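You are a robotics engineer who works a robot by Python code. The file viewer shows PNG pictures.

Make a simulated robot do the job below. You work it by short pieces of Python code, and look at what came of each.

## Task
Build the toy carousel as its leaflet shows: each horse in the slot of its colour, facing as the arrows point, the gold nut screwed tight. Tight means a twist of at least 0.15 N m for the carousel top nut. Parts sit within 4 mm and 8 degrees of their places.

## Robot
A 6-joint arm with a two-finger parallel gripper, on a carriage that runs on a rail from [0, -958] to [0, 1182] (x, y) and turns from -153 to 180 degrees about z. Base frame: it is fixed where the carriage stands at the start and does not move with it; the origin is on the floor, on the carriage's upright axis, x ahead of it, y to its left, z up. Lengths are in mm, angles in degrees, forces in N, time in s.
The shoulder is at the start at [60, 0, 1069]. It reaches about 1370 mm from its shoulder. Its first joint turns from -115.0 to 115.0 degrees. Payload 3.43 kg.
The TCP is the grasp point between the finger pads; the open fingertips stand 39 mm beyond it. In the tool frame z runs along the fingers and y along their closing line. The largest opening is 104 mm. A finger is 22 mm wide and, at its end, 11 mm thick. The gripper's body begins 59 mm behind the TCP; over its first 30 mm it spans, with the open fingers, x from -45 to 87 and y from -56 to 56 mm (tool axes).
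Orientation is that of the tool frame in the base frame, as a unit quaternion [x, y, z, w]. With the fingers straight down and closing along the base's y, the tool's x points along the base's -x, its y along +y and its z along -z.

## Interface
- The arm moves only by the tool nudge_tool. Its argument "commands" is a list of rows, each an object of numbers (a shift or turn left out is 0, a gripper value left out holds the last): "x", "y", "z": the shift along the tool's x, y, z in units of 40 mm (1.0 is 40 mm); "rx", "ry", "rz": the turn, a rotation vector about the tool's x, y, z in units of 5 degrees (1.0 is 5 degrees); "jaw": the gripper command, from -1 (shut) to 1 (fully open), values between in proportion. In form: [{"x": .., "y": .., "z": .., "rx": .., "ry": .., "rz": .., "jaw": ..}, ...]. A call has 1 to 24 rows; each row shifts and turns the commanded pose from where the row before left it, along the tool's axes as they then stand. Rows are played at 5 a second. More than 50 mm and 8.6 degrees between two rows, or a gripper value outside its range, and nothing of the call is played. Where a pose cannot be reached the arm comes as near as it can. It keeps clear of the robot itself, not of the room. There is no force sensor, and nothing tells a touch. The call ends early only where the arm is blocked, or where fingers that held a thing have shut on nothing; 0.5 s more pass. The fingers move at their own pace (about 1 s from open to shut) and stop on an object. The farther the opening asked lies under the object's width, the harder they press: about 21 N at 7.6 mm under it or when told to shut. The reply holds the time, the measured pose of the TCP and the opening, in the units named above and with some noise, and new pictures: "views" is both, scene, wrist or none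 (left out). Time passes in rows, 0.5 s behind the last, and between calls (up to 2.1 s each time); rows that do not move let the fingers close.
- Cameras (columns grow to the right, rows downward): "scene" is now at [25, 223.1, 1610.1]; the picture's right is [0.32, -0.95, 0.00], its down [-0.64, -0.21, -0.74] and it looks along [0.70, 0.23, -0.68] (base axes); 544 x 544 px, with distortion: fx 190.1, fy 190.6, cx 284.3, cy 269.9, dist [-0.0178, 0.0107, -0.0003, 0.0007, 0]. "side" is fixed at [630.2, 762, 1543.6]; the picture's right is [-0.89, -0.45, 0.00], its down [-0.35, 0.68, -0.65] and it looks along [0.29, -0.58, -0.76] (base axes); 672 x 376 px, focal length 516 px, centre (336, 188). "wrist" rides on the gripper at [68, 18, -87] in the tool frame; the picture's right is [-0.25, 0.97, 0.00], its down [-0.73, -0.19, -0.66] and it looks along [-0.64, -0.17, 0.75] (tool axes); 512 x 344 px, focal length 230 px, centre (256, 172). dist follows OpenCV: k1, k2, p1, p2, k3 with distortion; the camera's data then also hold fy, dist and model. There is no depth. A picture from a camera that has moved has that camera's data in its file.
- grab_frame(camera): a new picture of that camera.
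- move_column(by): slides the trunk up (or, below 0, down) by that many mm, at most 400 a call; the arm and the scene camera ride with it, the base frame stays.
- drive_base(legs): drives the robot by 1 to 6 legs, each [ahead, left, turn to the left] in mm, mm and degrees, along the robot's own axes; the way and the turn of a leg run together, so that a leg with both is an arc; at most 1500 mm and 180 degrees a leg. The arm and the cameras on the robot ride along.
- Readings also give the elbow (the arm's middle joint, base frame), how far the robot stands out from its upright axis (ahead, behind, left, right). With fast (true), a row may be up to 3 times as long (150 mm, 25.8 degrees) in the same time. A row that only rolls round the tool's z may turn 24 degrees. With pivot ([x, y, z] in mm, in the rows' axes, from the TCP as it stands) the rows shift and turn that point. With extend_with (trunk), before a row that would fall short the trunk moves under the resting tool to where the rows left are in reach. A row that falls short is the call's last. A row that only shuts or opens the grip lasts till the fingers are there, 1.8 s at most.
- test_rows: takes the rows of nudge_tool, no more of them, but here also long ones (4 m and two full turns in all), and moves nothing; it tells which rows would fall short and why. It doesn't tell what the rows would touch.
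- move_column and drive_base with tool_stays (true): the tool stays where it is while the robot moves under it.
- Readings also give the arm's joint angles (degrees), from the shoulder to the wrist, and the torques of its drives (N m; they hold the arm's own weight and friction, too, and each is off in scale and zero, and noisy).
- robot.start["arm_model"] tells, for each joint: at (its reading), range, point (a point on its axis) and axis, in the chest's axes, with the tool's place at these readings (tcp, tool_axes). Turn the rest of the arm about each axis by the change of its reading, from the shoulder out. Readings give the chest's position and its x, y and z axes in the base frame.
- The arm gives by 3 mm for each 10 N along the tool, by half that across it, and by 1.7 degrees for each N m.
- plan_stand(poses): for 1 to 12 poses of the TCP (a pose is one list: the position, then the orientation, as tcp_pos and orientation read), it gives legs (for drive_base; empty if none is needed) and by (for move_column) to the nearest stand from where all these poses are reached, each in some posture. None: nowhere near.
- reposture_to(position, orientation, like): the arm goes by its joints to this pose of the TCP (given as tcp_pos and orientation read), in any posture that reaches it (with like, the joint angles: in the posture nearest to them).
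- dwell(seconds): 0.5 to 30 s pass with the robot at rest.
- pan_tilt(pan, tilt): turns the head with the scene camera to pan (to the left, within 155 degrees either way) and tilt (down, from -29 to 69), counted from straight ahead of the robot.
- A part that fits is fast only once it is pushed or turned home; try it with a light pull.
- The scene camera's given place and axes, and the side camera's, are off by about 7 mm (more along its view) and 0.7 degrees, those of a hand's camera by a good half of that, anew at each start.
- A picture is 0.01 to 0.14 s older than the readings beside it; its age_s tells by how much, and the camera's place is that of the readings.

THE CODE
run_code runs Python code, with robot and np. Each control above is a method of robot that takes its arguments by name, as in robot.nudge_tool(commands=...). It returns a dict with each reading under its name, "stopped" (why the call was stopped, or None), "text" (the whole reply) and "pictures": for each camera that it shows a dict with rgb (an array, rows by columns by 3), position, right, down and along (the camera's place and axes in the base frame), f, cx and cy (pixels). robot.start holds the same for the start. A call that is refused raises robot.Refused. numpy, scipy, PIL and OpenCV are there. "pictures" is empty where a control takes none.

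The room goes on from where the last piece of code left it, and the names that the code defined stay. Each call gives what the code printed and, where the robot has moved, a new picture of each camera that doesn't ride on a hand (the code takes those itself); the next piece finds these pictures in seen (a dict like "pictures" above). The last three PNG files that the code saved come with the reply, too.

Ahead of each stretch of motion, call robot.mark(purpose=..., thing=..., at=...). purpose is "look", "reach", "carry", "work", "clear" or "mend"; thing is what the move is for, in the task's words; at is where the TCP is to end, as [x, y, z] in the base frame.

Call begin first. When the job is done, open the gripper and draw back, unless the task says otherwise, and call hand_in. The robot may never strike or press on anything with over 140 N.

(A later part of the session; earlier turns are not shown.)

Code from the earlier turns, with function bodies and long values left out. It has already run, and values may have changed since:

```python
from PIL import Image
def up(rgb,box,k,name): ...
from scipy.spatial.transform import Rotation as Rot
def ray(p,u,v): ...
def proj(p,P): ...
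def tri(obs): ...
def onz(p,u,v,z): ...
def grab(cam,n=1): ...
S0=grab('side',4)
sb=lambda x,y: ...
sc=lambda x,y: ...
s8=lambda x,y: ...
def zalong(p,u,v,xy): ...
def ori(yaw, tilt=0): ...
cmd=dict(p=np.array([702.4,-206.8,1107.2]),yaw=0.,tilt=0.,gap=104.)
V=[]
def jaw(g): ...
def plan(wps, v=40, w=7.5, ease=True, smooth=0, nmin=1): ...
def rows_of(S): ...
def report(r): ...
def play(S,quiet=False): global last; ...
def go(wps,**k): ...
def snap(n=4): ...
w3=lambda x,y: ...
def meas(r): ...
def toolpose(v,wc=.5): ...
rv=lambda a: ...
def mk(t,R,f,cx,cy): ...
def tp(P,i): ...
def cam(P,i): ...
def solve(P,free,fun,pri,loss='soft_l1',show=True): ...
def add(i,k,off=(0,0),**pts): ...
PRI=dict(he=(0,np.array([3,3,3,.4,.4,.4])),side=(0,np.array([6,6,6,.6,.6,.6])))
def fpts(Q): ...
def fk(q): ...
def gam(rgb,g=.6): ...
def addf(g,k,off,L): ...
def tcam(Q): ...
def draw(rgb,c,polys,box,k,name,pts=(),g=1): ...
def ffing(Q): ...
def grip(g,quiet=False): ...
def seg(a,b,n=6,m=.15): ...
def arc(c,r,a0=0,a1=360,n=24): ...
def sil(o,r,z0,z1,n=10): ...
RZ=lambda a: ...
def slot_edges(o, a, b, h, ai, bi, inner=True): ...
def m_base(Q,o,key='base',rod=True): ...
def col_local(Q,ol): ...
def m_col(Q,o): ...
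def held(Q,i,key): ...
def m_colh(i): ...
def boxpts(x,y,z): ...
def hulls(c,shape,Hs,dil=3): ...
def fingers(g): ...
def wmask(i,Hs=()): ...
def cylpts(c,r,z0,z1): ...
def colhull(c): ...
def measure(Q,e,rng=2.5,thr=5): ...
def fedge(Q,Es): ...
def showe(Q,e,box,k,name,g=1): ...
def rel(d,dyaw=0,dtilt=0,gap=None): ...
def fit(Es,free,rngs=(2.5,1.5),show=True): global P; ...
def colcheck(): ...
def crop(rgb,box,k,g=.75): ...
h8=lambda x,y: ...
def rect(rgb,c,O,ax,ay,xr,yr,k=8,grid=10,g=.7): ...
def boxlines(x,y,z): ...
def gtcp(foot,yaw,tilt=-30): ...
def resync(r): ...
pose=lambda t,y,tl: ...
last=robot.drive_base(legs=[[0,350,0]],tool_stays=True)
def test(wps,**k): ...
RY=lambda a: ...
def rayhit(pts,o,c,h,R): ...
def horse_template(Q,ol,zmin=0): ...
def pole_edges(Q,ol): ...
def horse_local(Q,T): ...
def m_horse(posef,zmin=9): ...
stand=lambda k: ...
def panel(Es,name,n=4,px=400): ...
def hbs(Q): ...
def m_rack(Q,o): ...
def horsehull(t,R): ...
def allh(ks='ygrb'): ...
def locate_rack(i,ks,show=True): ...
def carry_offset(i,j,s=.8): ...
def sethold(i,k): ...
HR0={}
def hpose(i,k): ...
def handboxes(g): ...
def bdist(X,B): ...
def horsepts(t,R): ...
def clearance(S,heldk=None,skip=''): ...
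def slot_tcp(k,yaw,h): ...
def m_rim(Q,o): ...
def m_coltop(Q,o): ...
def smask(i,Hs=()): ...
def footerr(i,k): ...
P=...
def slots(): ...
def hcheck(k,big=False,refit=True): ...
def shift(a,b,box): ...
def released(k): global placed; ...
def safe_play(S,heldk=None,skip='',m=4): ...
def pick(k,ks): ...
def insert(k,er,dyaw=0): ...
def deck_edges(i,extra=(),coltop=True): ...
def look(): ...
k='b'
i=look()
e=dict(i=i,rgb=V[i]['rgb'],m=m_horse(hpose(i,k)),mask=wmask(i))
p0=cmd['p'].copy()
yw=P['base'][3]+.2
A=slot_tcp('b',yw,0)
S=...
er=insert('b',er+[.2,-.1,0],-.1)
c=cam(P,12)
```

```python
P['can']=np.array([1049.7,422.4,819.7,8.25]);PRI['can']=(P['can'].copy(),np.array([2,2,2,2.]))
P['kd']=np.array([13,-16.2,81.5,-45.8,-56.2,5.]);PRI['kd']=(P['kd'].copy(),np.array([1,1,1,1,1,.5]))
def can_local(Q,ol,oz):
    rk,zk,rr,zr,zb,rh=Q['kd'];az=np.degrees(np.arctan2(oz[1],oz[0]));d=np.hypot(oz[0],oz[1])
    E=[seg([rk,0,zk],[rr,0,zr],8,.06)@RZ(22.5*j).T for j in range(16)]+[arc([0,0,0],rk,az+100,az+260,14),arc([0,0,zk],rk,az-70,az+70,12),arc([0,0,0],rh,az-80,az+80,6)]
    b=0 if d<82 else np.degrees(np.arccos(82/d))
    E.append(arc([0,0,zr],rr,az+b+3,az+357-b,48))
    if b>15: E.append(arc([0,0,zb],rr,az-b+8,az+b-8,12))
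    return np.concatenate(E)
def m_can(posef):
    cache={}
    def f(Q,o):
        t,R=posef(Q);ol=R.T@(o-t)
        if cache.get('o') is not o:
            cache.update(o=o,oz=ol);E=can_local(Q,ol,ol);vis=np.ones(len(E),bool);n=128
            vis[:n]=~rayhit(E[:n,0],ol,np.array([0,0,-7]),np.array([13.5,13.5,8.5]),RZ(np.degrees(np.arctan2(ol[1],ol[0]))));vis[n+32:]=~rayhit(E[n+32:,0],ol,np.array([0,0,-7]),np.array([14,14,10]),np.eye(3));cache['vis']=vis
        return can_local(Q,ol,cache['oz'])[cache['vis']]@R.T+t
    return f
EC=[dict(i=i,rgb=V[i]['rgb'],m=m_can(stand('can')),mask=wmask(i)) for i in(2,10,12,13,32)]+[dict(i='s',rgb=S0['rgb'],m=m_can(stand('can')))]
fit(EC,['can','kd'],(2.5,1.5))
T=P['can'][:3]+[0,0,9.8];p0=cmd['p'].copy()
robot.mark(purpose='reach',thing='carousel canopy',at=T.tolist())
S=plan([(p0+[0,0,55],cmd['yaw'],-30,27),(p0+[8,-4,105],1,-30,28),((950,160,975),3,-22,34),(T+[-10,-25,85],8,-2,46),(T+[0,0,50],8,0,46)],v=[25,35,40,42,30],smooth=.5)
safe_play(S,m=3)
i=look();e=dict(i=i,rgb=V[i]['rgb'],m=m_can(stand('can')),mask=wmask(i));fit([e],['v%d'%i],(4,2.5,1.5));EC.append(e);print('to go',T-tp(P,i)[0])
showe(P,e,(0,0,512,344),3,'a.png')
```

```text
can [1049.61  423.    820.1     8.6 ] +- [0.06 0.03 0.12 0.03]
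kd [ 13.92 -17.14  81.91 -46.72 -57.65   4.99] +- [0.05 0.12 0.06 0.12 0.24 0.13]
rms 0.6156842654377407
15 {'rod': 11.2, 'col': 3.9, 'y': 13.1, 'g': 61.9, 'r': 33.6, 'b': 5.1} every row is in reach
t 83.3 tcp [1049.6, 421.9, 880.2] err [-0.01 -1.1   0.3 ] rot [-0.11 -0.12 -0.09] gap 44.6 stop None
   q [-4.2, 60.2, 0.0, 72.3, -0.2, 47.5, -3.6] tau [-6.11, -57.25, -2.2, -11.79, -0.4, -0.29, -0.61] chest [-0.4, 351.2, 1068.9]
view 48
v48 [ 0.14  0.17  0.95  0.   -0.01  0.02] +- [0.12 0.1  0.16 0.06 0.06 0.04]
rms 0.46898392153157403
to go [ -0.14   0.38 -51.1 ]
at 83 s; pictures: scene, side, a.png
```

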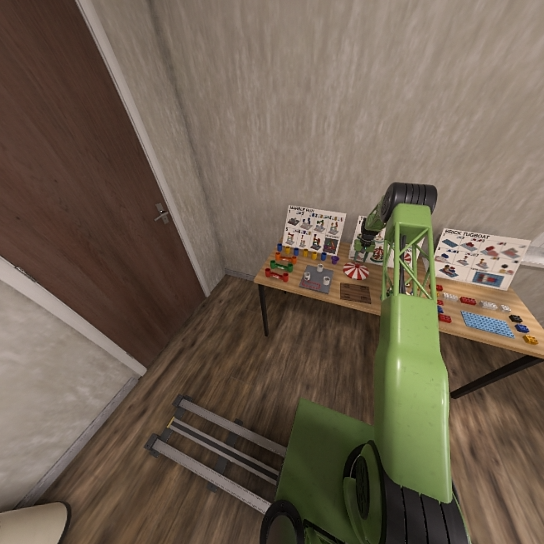

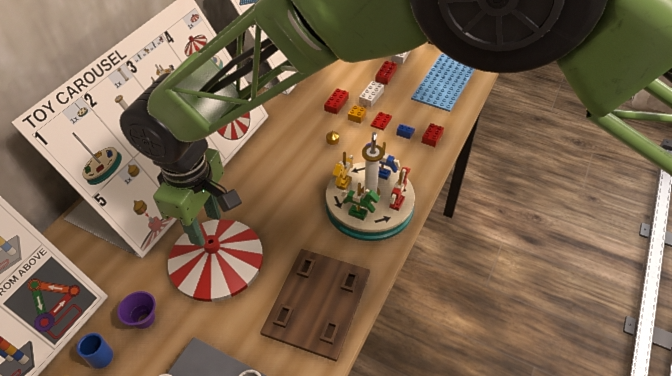

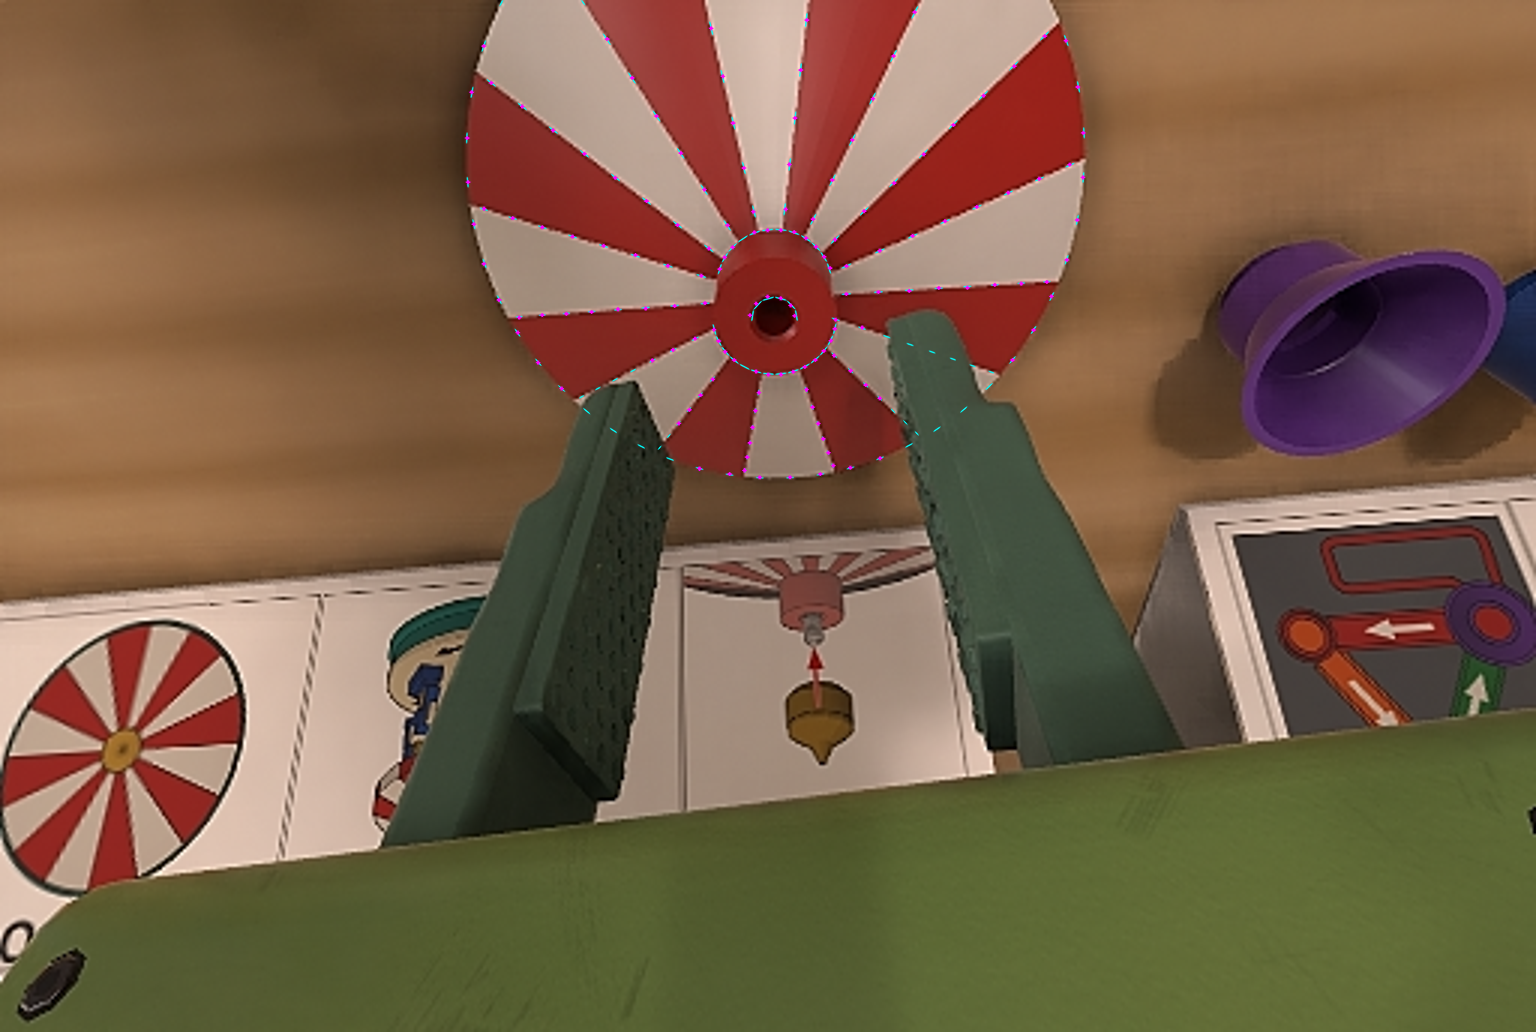

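```python
go([rel([-.1,.3,-25],gap=42),rel([-.1,.3,-50.7],gap=38)],v=[22,15])
i=look();e=dict(i=i,rgb=V[i]['rgb'],m=m_can(stand('can')),mask=wmask(i));fit([e],['v%d'%i],(4,2.5,1.5));EC.append(e);d=T-tp(P,i)[0];print('to go',d)
assert np.abs(d).max()<1.8
t,R=tp(P,i);HR0['c']=R.T@RZ(P['can'][3]);P['Hc']=np.r_[R.T@(P['can'][:3]-t),0,0,0];PRI['Hc']=(P['Hc'].copy(),np.array([1,1,1,2,2,2.]));print(P['Hc'])
grip(0)
assert 24<last['finger_gap']<30
B=P['base'];p0=cmd['p'].copy()
robot.mark(purpose='carry',thing='carousel canopy',at=[B[0],B[1],950])
go([(p0+[0,0,25],8,0,0),((1015,385,985),6,0,0),((945,295,1040),3,0,0),((B[0],B[1],1036),-.1,0,0)],v=[18,38,38,30],smooth=.7)
i=look()
ec=[dict(i=i,rgb=V[i]['rgb'],m=m_can(hpose(i,'c')),mask=wmask(i))];fit(ec,['Hc'],(4,2.5,1.5))
showe(P,ec[0],(0,0,512,344),3,'a.png')
es=dict(i='s',rgb=V[i]['S'],m=m_can(hpose(i,'c')),mask=smask(i));measure(P,es);showe(P,es,(300,50,460,250),5,'b.png')
```

```text
t 84.6 tcp [1050.2, 422.7, 828.9] err [ 0.69 -0.6  -0.3 ] rot [-0.11 -0.12 -0.09] gap 38.9 stop None
   q [-4.1, 63.2, 0.0, 72.3, -0.1, 44.5, -3.7] tau [-5.56, -57.4, -1.06, -11.68, -0.57, -0.17, -0.63] chest [-0.4, 351.2, 1068.9]
view 49
v49 [ 0.39 -0.89 -0.04  0.03 -0.05  0.03] +- [0.07 0.05 0.08 0.05 0.06 0.04]
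rms 0.606544480721531
to go [-0.63  0.89  0.88]
[0.49 0.99 8.91 0.   0.   0.  ]
t 85.1 tcp [1050.2, 422.7, 828.9] err [ 0.69 -0.6  -0.3 ] rot [ 0.01 -0.11 -0.09] gap 28.0 stop None
   q [-4.1, 63.2, 0.0, 72.3, 0.0, 44.5, -3.8] tau [-4.51, -57.67, -1.11, -11.22, -0.41, -0.35, -0.64] chest [-0.5, 351.2, 1068.8]
t 88.4 tcp [859.6, 188.1, 1037.1] err [-0.35  0.35  1.1 ] rot [-0.   -0.34 -0.01] gap 28.0 stop None
   q [11.5, 39.9, 0.0, 99.2, 0.1, 40.5, -11.6] tau [-6.83, -44.73, -2.64, -10.78, -0.57, -0.28, -0.63] chest [-0.4, 351.3, 1068.9]
view 50
Hc [ 0.44  0.    8.75 -0.08  0.09 -0.  ] +- [0.08 0.06 0.08 0.06 0.08 0.04]
rms 0.6711787853593858
at 88 s; pictures: scene, side, a.png, b.png
```

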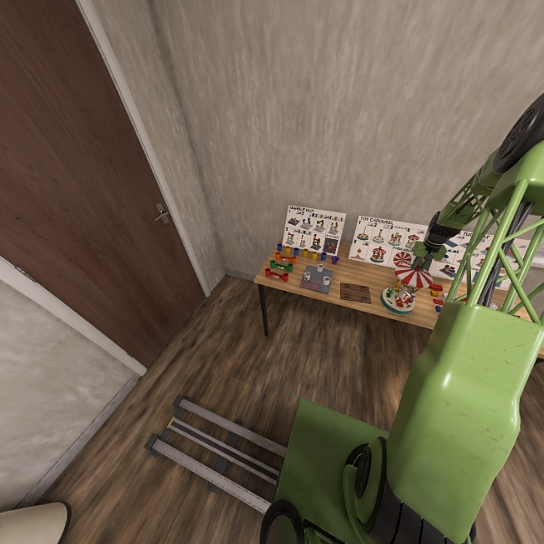

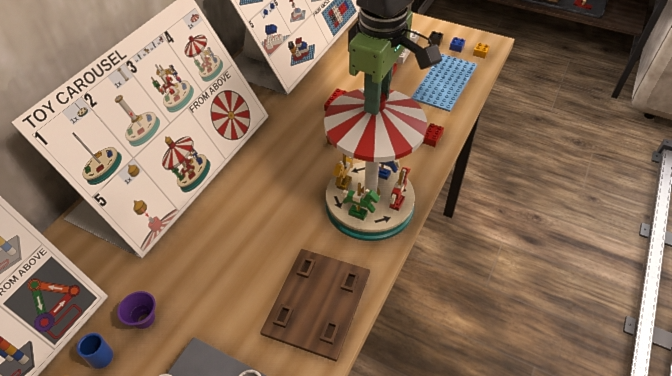

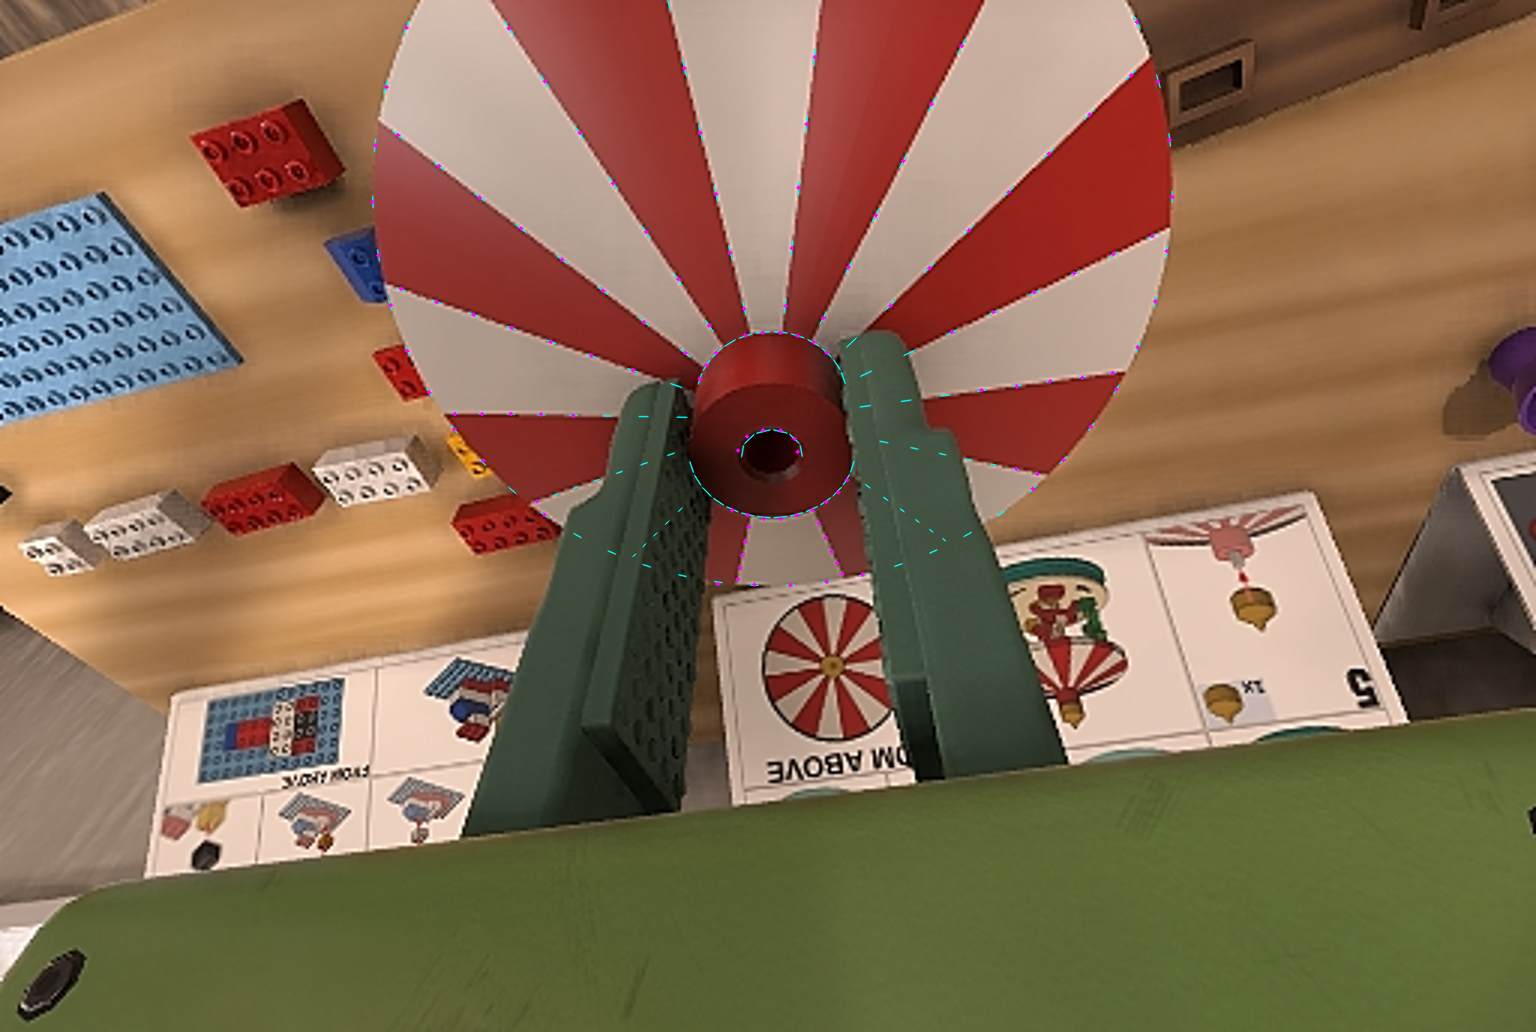

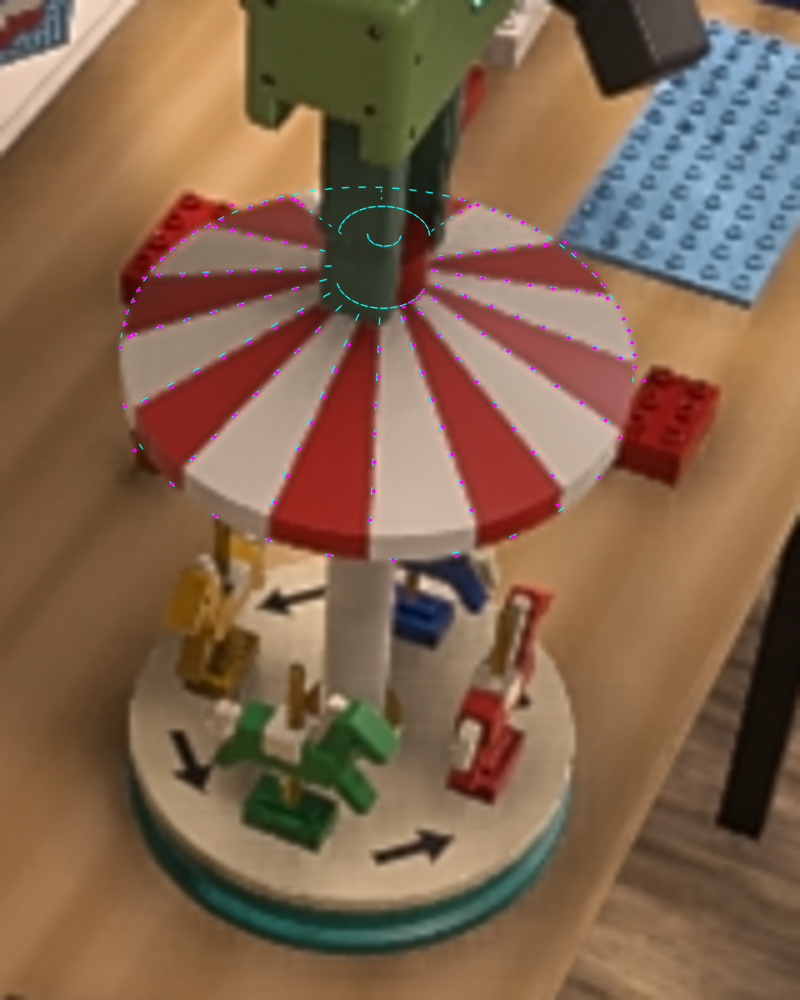

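```python
def ccheck(i=None):
    if i is None: i=look()
    ec=[dict(i=i,rgb=V[i]['rgb'],m=m_can(hpose(i,'c')),mask=wmask(i))];fit(ec,['Hc'],(4,2.5,1.5))
    t,R=hpose(i,'c')(P)
    Es=[dict(i='s',rgb=V[i]['S'],m=m_can(hpose(i,'c')),mask=smask(i)),dict(i=i,rgb=V[i]['rgb'],m=m_rack,mask=wmask(i,[cylpts(t,83,t[2]-58,t[2]-46)]),sig=.8)]
    fit(Es,['v%d'%i]);t,R=hpose(i,'c')(P);er=t-P['base'][:3]
    print('knob top - base',er,'rot',Rot.from_matrix(R@RZ(P['base'][3]).T).as_rotvec(degrees=True),'base shift px',shift(V[50]['S'],V[i]['S'],(335,222,410,245)))
    showe(P,Es[1],(0,0,512,344),2,'a.png');showe(P,Es[0],(300,50,460,250),5,'b.png');return er
er=ccheck(50)
go([rel([-er[0],-er[1],-37])],v=15)
er=ccheck()
```

```text
Hc [ 0.44  0.01  8.73 -0.08  0.09 -0.  ] +- [0.08 0.06 0.08 0.06 0.08 0.04]
rms 0.6907000168929491
v50 [-0.51  0.1  -0.07  0.   -0.06  0.  ] +- [0.21 0.49 0.44 0.07 0.06 0.06]
rms 0.786013508175796
knob top - base [ -1.06   0.27 230.67] rot [-0.04 -0.38  0.11] base shift px [-0. -0.]
t 89.7 tcp [860.0, 188.1, 1000.5] err [-1.01  0.61  1.5 ] rot [-0.   -0.34 -0.01] gap 28.0 stop None
   q [11.6, 42.1, 0.0, 100.2, 0.1, 37.3, -11.6] tau [-5.89, -46.0, -1.92, -11.32, -0.53, -0.32, -0.58] chest [-0.5, 351.2, 1068.9]
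view 51
Hc [ 0.42 -0.    8.74 -0.07  0.11 -0.  ] +- [0.07 0.06 0.08 0.06 0.07 0.04]
rms 0.5792070397981967
v51 [-0.46 -0.32  0.17 -0.02 -0.03 -0.04] +- [0.21 0.48 0.46 0.07 0.06 0.06]
rms 0.7032552124437146
knob top - base [ -0.26  -0.29 194.1 ] rot [-0.05 -0.36  0.13] base shift px [0.01 0.01]
at 90 s; pictures: scene, side, a.png, b.png
```

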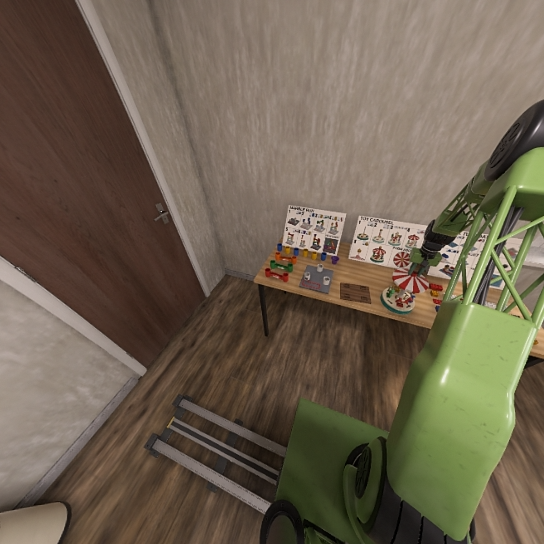

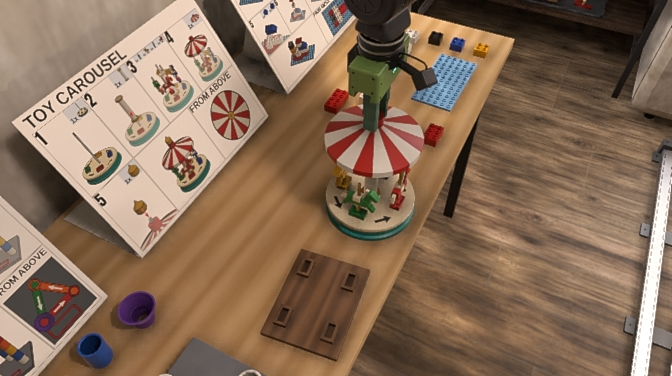

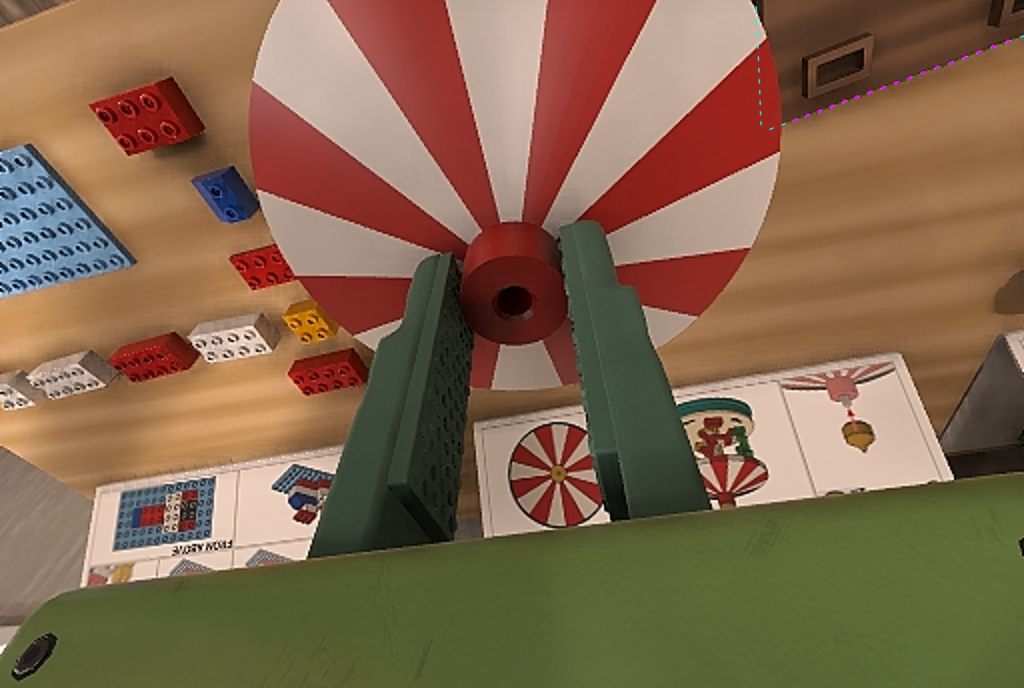

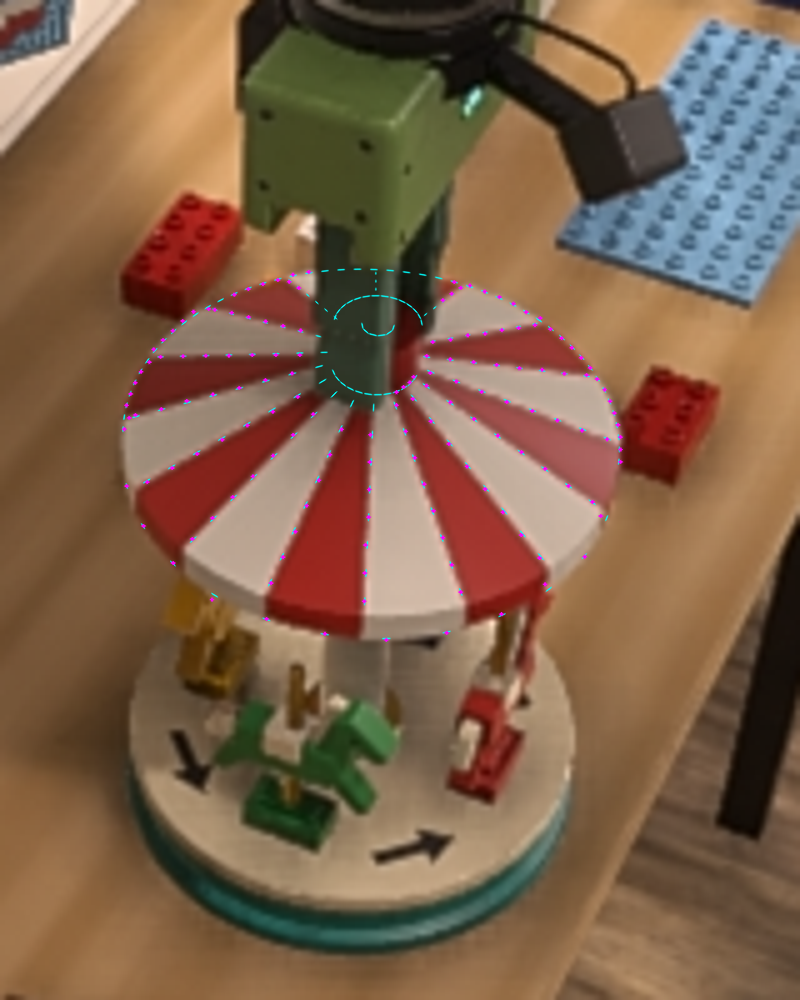

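```python
r=go([rel([.2,.2,-19])],v=5,ease=False)
assert r['tcp_pos'][2]-cmd['p'][2]<2.6
r=go([rel([0,0,-31])],v=8,ease=False)
er=ccheck()
```

```text
t 90.8 tcp [859.5, 188.1, 979.8] err [-1.71  0.41 -0.2 ] rot [-0.   -0.34 -0.01] gap 28.0 stop None
   q [11.5, 43.3, 0.0, 100.7, 0.1, 35.7, -11.6] tau [-6.87, -47.56, -1.06, -9.95, -0.63, -0.34, -0.59] chest [-0.4, 351.2, 1068.9]
t 92.0 tcp [860.2, 186.8, 949.8] err [-1.01 -0.89  0.8 ] rot [-0.   -0.34 -0.01] gap 28.0 stop None
   q [11.5, 45.3, 0.0, 101.2, 0.1, 33.1, -11.6] tau [-5.08, -47.06, -2.14, -9.81, -0.72, -0.38, -0.59] chest [-0.6, 351.2, 1068.9]
view 52
Hc [ 0.4   0.06  8.79 -0.12  0.1   0.  ] +- [0.07 0.06 0.08 0.06 0.07 0.04]
rms 0.631485075821822
v52 [-0.39  0.72 -0.31 -0.05  0.01 -0.  ] +- [0.15 0.25 0.22 0.06 0.06 0.06]
rms 0.672628172223309
knob top - base [  0.02   0.26 143.22] rot [-0.06 -0.32  0.11] base shift px [-0.  0.]
at 92 s; pictures: scene, side, a.png, b.png
```

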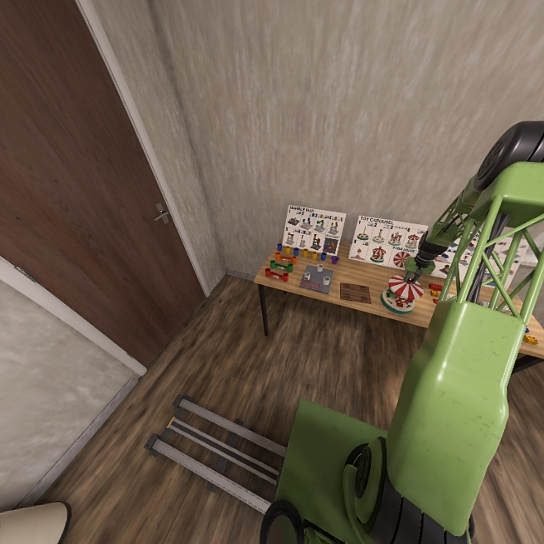

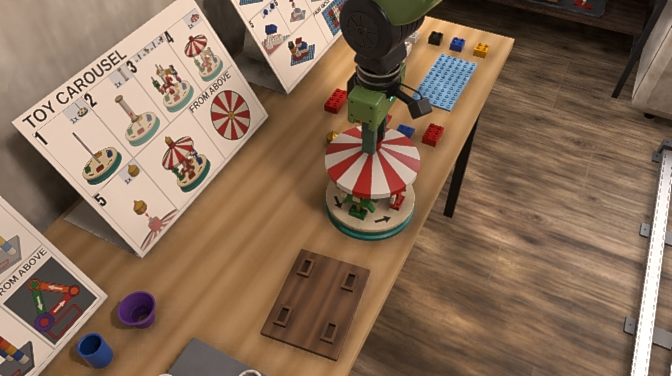

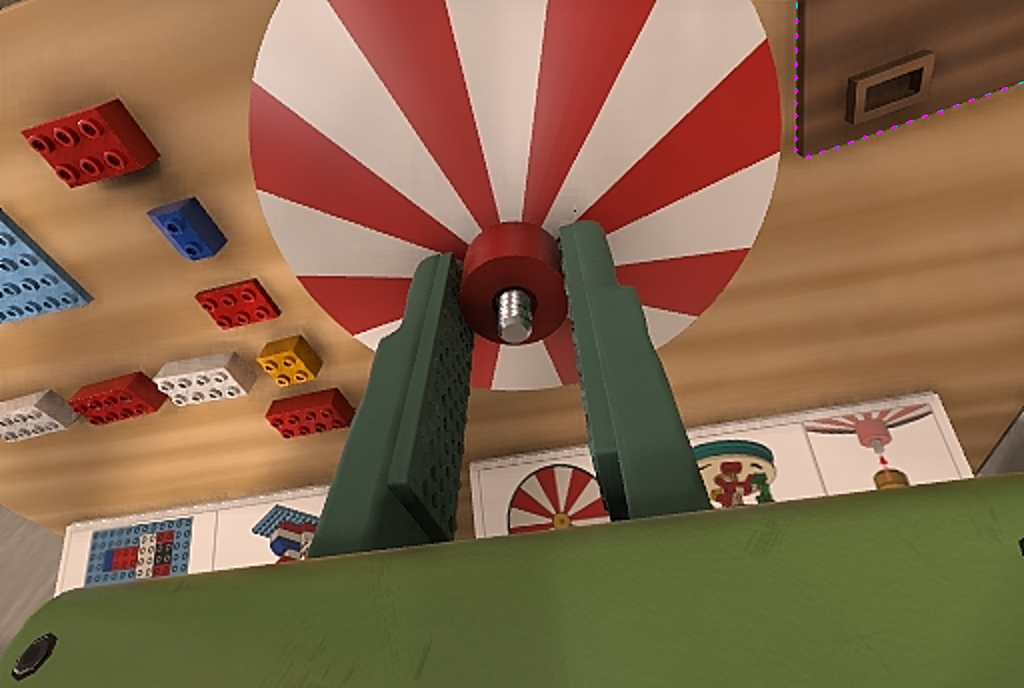

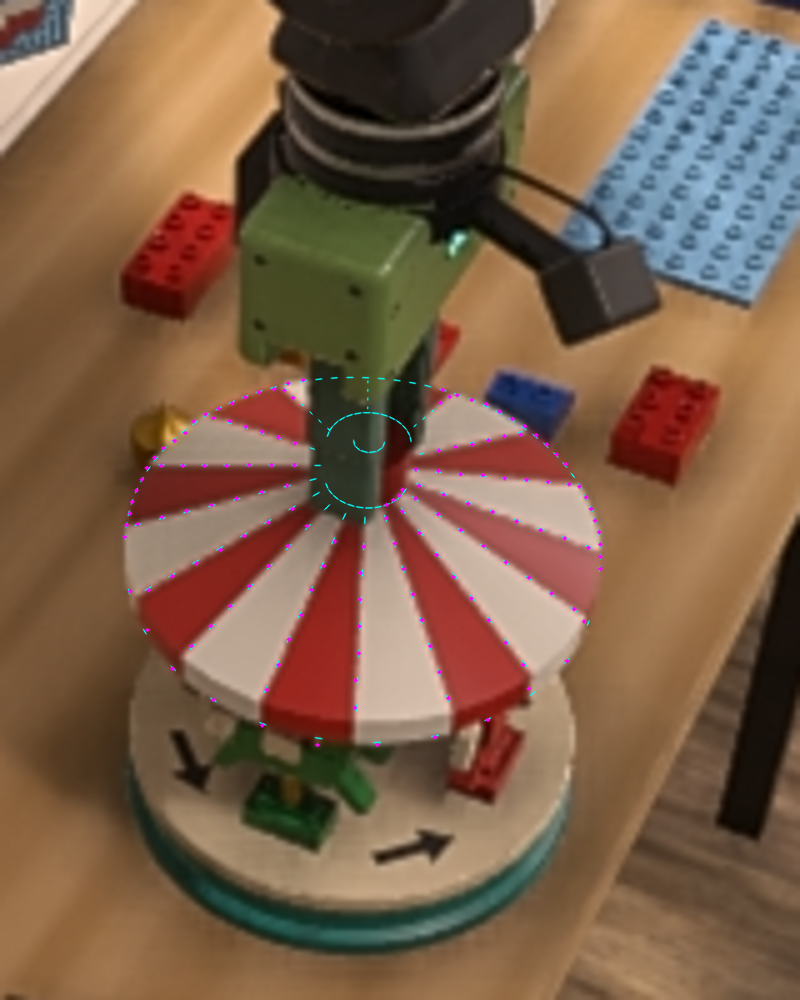

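```python
robot.mark(purpose='work',thing='carousel canopy',at=[B[0],B[1],946])
r=go([rel([0,0,-6])],v=3,ease=False)
er=ccheck()
Image.fromarray(np.hstack([crop(V[9]['rgb'],(235,195,280,255),14),crop(V[-1]['rgb'],(235,125,280,185),14)])).save('c.png')
```

```text
t 92.5 tcp [860.2, 186.8, 949.7] err [-1.01 -0.89  6.7 ] rot [-0.11 -0.34  0.1 ] gap 28.0 stop None
   q [11.5, 45.4, 0.0, 101.2, 0.1, 33.2, -11.6] tau [-6.16, -38.75, -1.14, -6.72, -0.39, -0.55, -0.65] chest [-0.9, 351.3, 1069.1]
view 53
Hc [ 0.4   0.06  8.77 -0.11  0.12  0.01] +- [0.08 0.06 0.08 0.06 0.07 0.04]
rms 0.5901307239644733
v53 [ 0.04  1.16 -0.92 -0.05 -0.02 -0.01] +- [0.14 0.24 0.21 0.06 0.06 0.06]
rms 0.6594819722855658
knob top - base [ -0.06   0.26 142.93] rot [-0.06 -0.26  0.1 ] base shift px [-0.05  0.01]
at 93 s; pictures: scene, side, a.png, b.png, c.png
```

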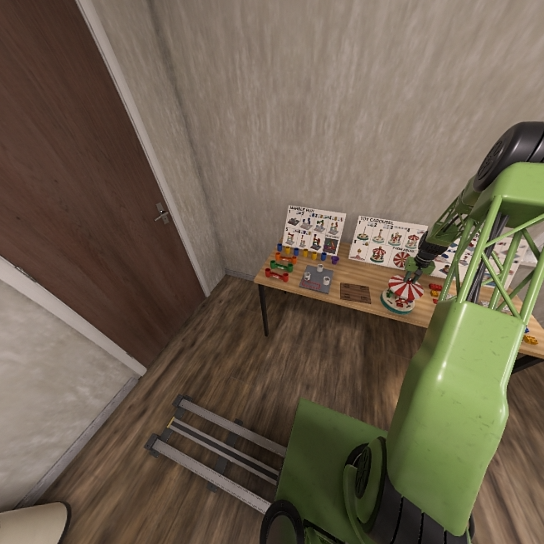

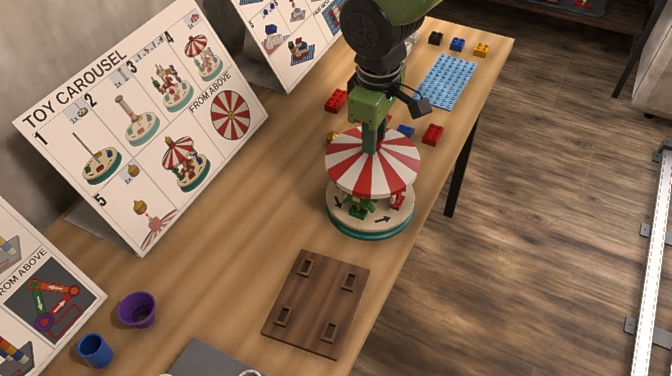

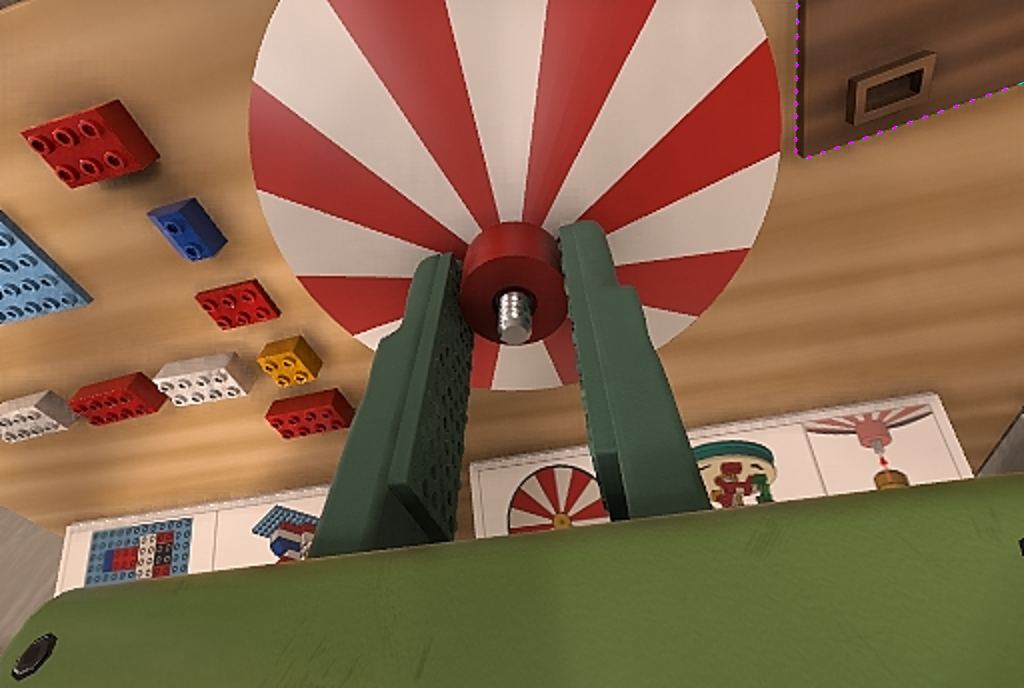

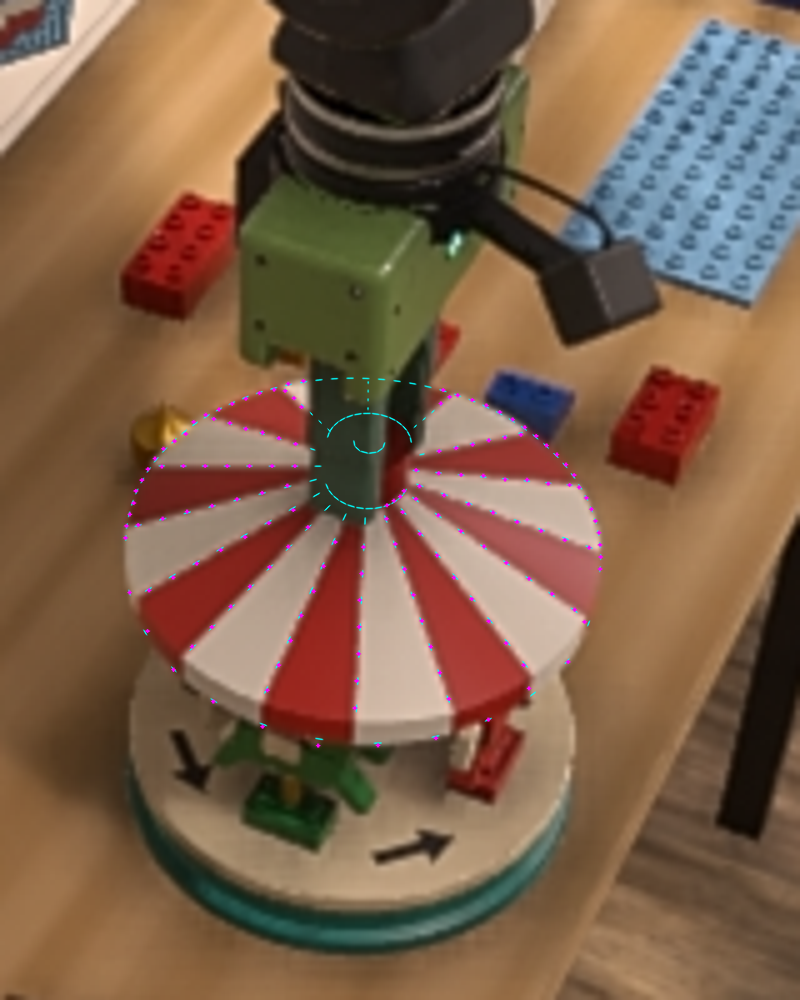

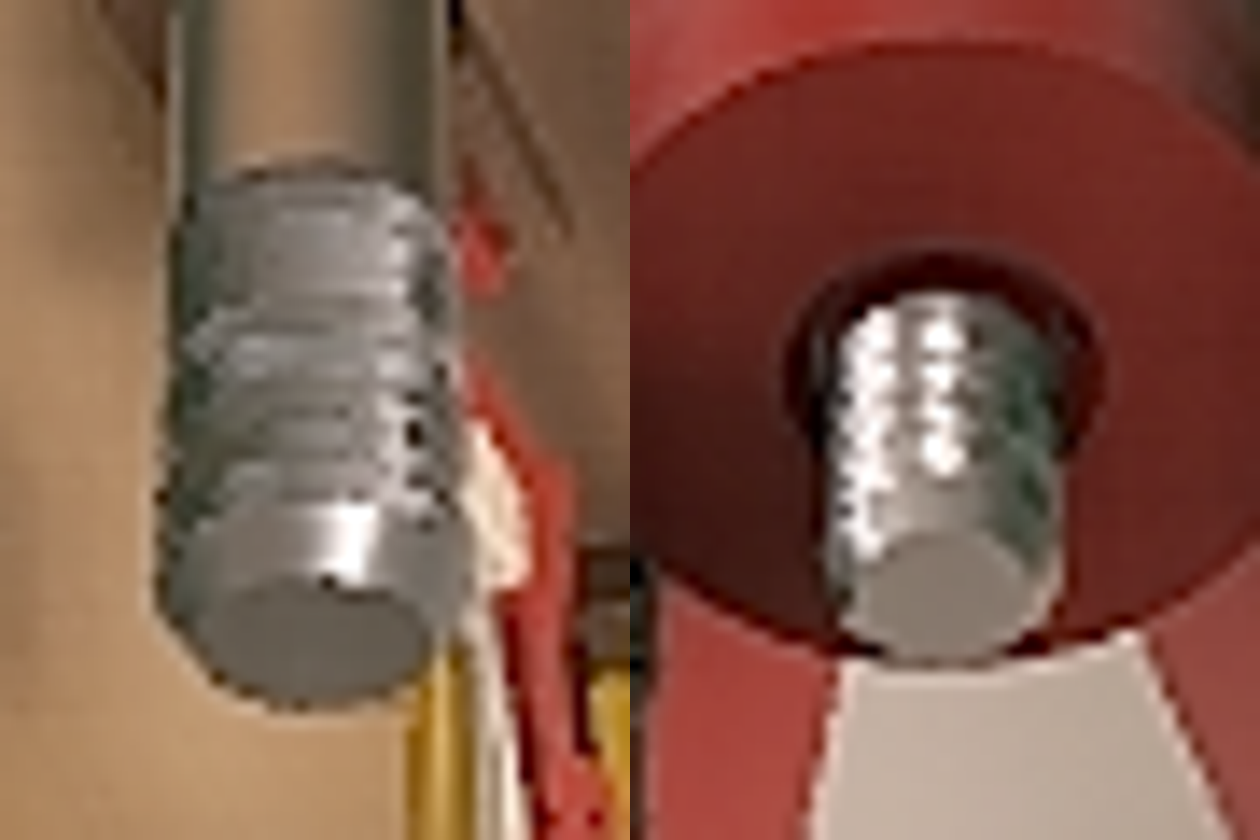

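```python
robot.mark(purpose='clear',thing='carousel canopy',at=[B[0],B[1],1000])
go([rel([0,0,5],gap=44)])
i=look();P['can']=np.r_[hpose(53,'c')(P)[0],P['base'][3]+.1];PRI['can']=(P['can'].copy(),np.array([.3,.3,.3,2]))
e=dict(i=i,rgb=V[i]['rgb'],m=m_can(stand('can')),mask=wmask(i,[cylpts(B,5,938,953)]));fit([e],['v%d'%i]);showe(P,e,(0,0,512,344),2,'b.png')
print('rod top',zalong(cam(P,53),235+(942-630)/14,125+594/14,B[:2]),zalong(cam(P,9),235+316/14,195+645/14,B[:2]))
print('nut tip',tri([(cam(P,15),1113/3,664/3),(cam(P,35),946/2,413/2),(cam(P,'s'),290+341/8,115+122/8)]))
P['nut']=np.array([1003,70,763.3]);P['nd']=np.array([14,13.]);PRI['nd']=(P['nd'].copy(),np.array([1,3]))
P['nut'][:2]=onz(cam(P,2),579/3,187/3,772)[:2];PRI['nut']=(P['nut'].copy(),np.array([3,3,.4]))
def m_nut(posef):
    def f(Q,o):
        t,R=posef(Q);ol=R.T@(o-t);r,h=Q['nd'];az=np.degrees(np.arctan2(ol[1],ol[0]))
        return np.concatenate([arc([0,0,0],r,az-78,az+78,18),arc([0,0,h],r,az+92,az+130,5),arc([0,0,h],r,az-130,az-92,5),arc([0,0,h],r,az-60,az+60,10)])@R.T+t
    return f
nstand=lambda Q:(Q['nut'],np.eye(3))
EN=[dict(i=i,rgb=V[i]['rgb'],m=m_nut(nstand),mask=wmask(i)) for i in(1,2,15,35)]+[dict(i='s',rgb=S0['rgb'],m=m_nut(nstand))]
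fit(EN,['nut','nd'],(2.5,2,1.5));panel(EN,'a.png',3,450)
```

```text
t 93.3 tcp [859.5, 187.9, 948.1] err [-1.71  0.21  0.1 ] rot [-0.11 -0.34  0.1 ] gap 43.9 stop None
   q [11.5, 45.4, 0.0, 101.2, 0.1, 33.1, -11.6] tau [-5.23, -46.38, -1.11, -9.17, -0.6, -0.3, -0.7] chest [-0.5, 351.2, 1068.8]
view 54
v54 [-0.22  0.22 -0.46  0.01 -0.02 -0.04] +- [0.07 0.05 0.08 0.05 0.06 0.04]
rms 0.39108072433409197
rod top [859.98 187.88 952.08] [859.94 187.76 952.6 ]
nut tip (array([1001.01,   68.26,  795.87]), [2.1, 2.9, 2.8])
nut [1003.5    65.23  764.7 ] +- [0.11 0.08 0.23]
nd [13.3  15.39] +- [0.06 0.25]
rms 0.9471718633095613
at 93 s; pictures: scene, side, b.png, a.png
```

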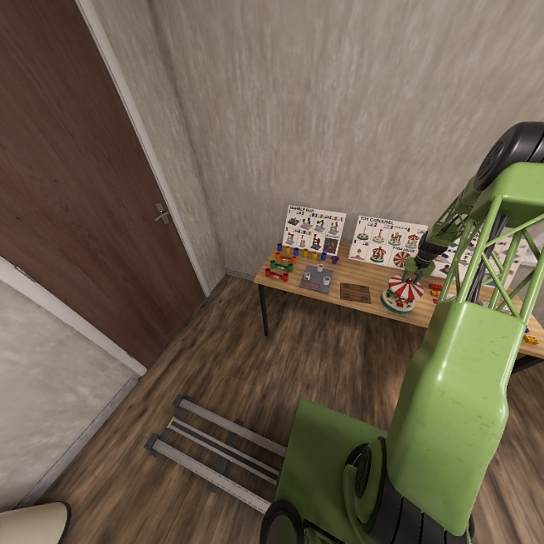

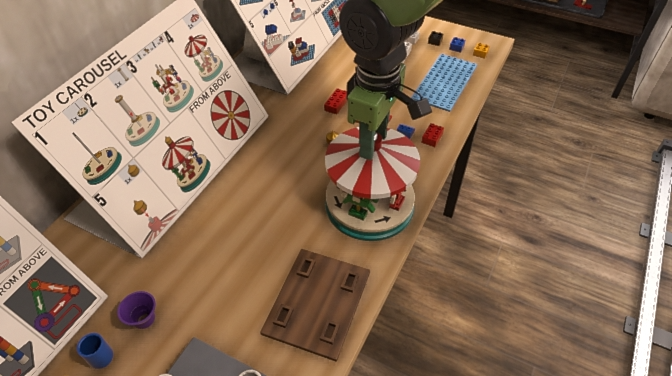

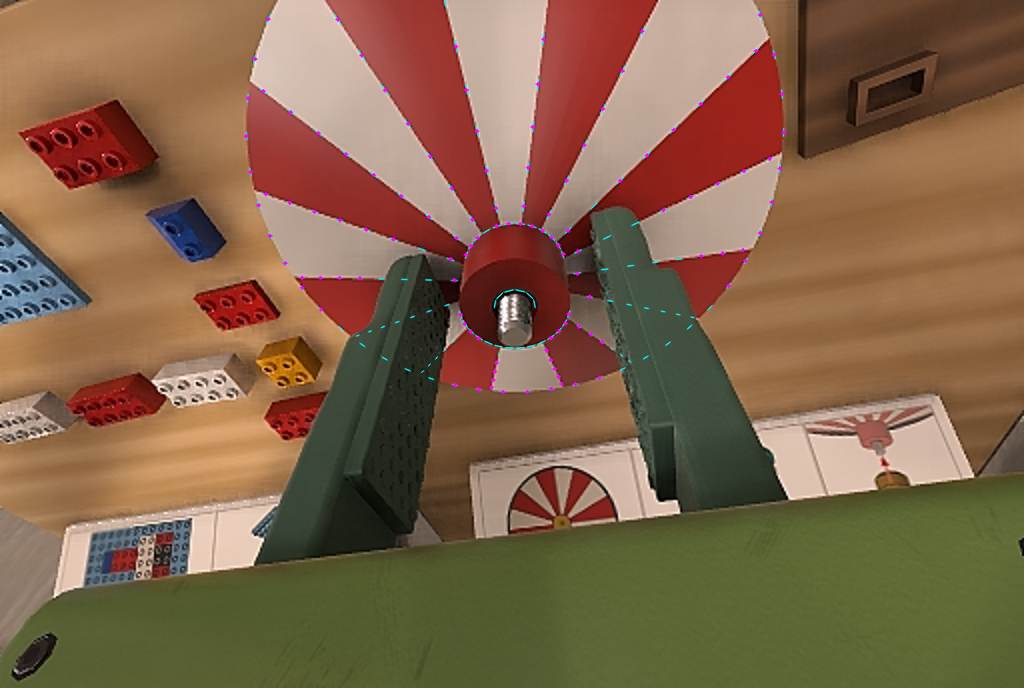

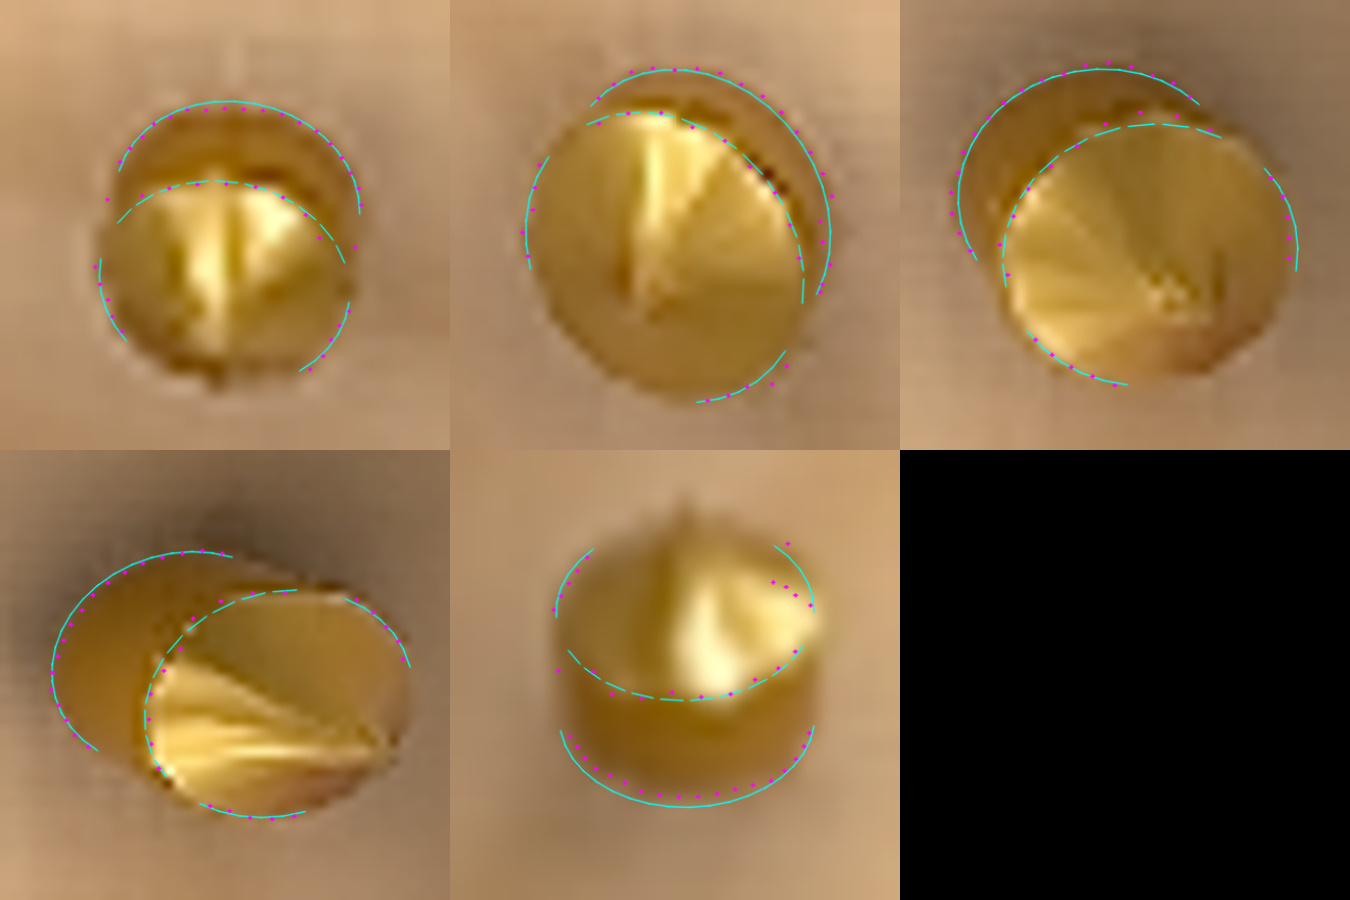

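```python
T=np.r_[P['nut'][:2],791.8];p0=cmd['p'].copy()
robot.mark(purpose='reach',thing='gold nut',at=T.tolist())
CP=np.concatenate([cylpts(B,82,882,894),cylpts(B,60,894,903),cylpts(B,36,900,914),cylpts(B,14,923,940),cylpts(B,4,945,953)])
def canclear(S):
    out=[]
    for a,c in zip(S[:-1],S[1:]):
        out.append(min(bdist((CP-s[:3])@ori(s[3],s[4]),handboxes(max(s[5],27))).min() for s in[a+(c-a)*f for f in(.33,.67,1)]))
    return np.round(out)
S=plan([(p0+[0,0,45],2,0,44),((950,110,975),45,0,44),(T+[0,0,110],78,0,44),(T+[0,0,50],90,0,42)],v=[25,40,40,30],w=8.3,smooth=.5)
print(canclear(S));assert canclear(S)[3:].min()>12
safe_play(S)
i=look();e=dict(i=i,rgb=V[i]['rgb'],m=m_nut(nstand),mask=wmask(i));EN.append(e)
ed=dict(i=i,rgb=V[i]['rgb'],m=m_can(stand('can')),mask=wmask(i))
fit([e],['v%d'%i],(4,2.5,1.5));print('to go',T-tp(P,i)[0]);showe(P,e,(0,0,512,344),3,'a.png')
```

```text
[ 8.  8. 11.  8. 12. 26. 43. 46. 40. 41. 52. 62. 53. 50.]
Traceback (most recent call last):
  File "code58", line 11, in <module>
    print(canclear(S));assert canclear(S)[3:].min()>12
                              ^^^^^^^^^^^^^^^^^^^^^^^^
AssertionError
at 93 s; pictures: none, as the robot has not moved
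```

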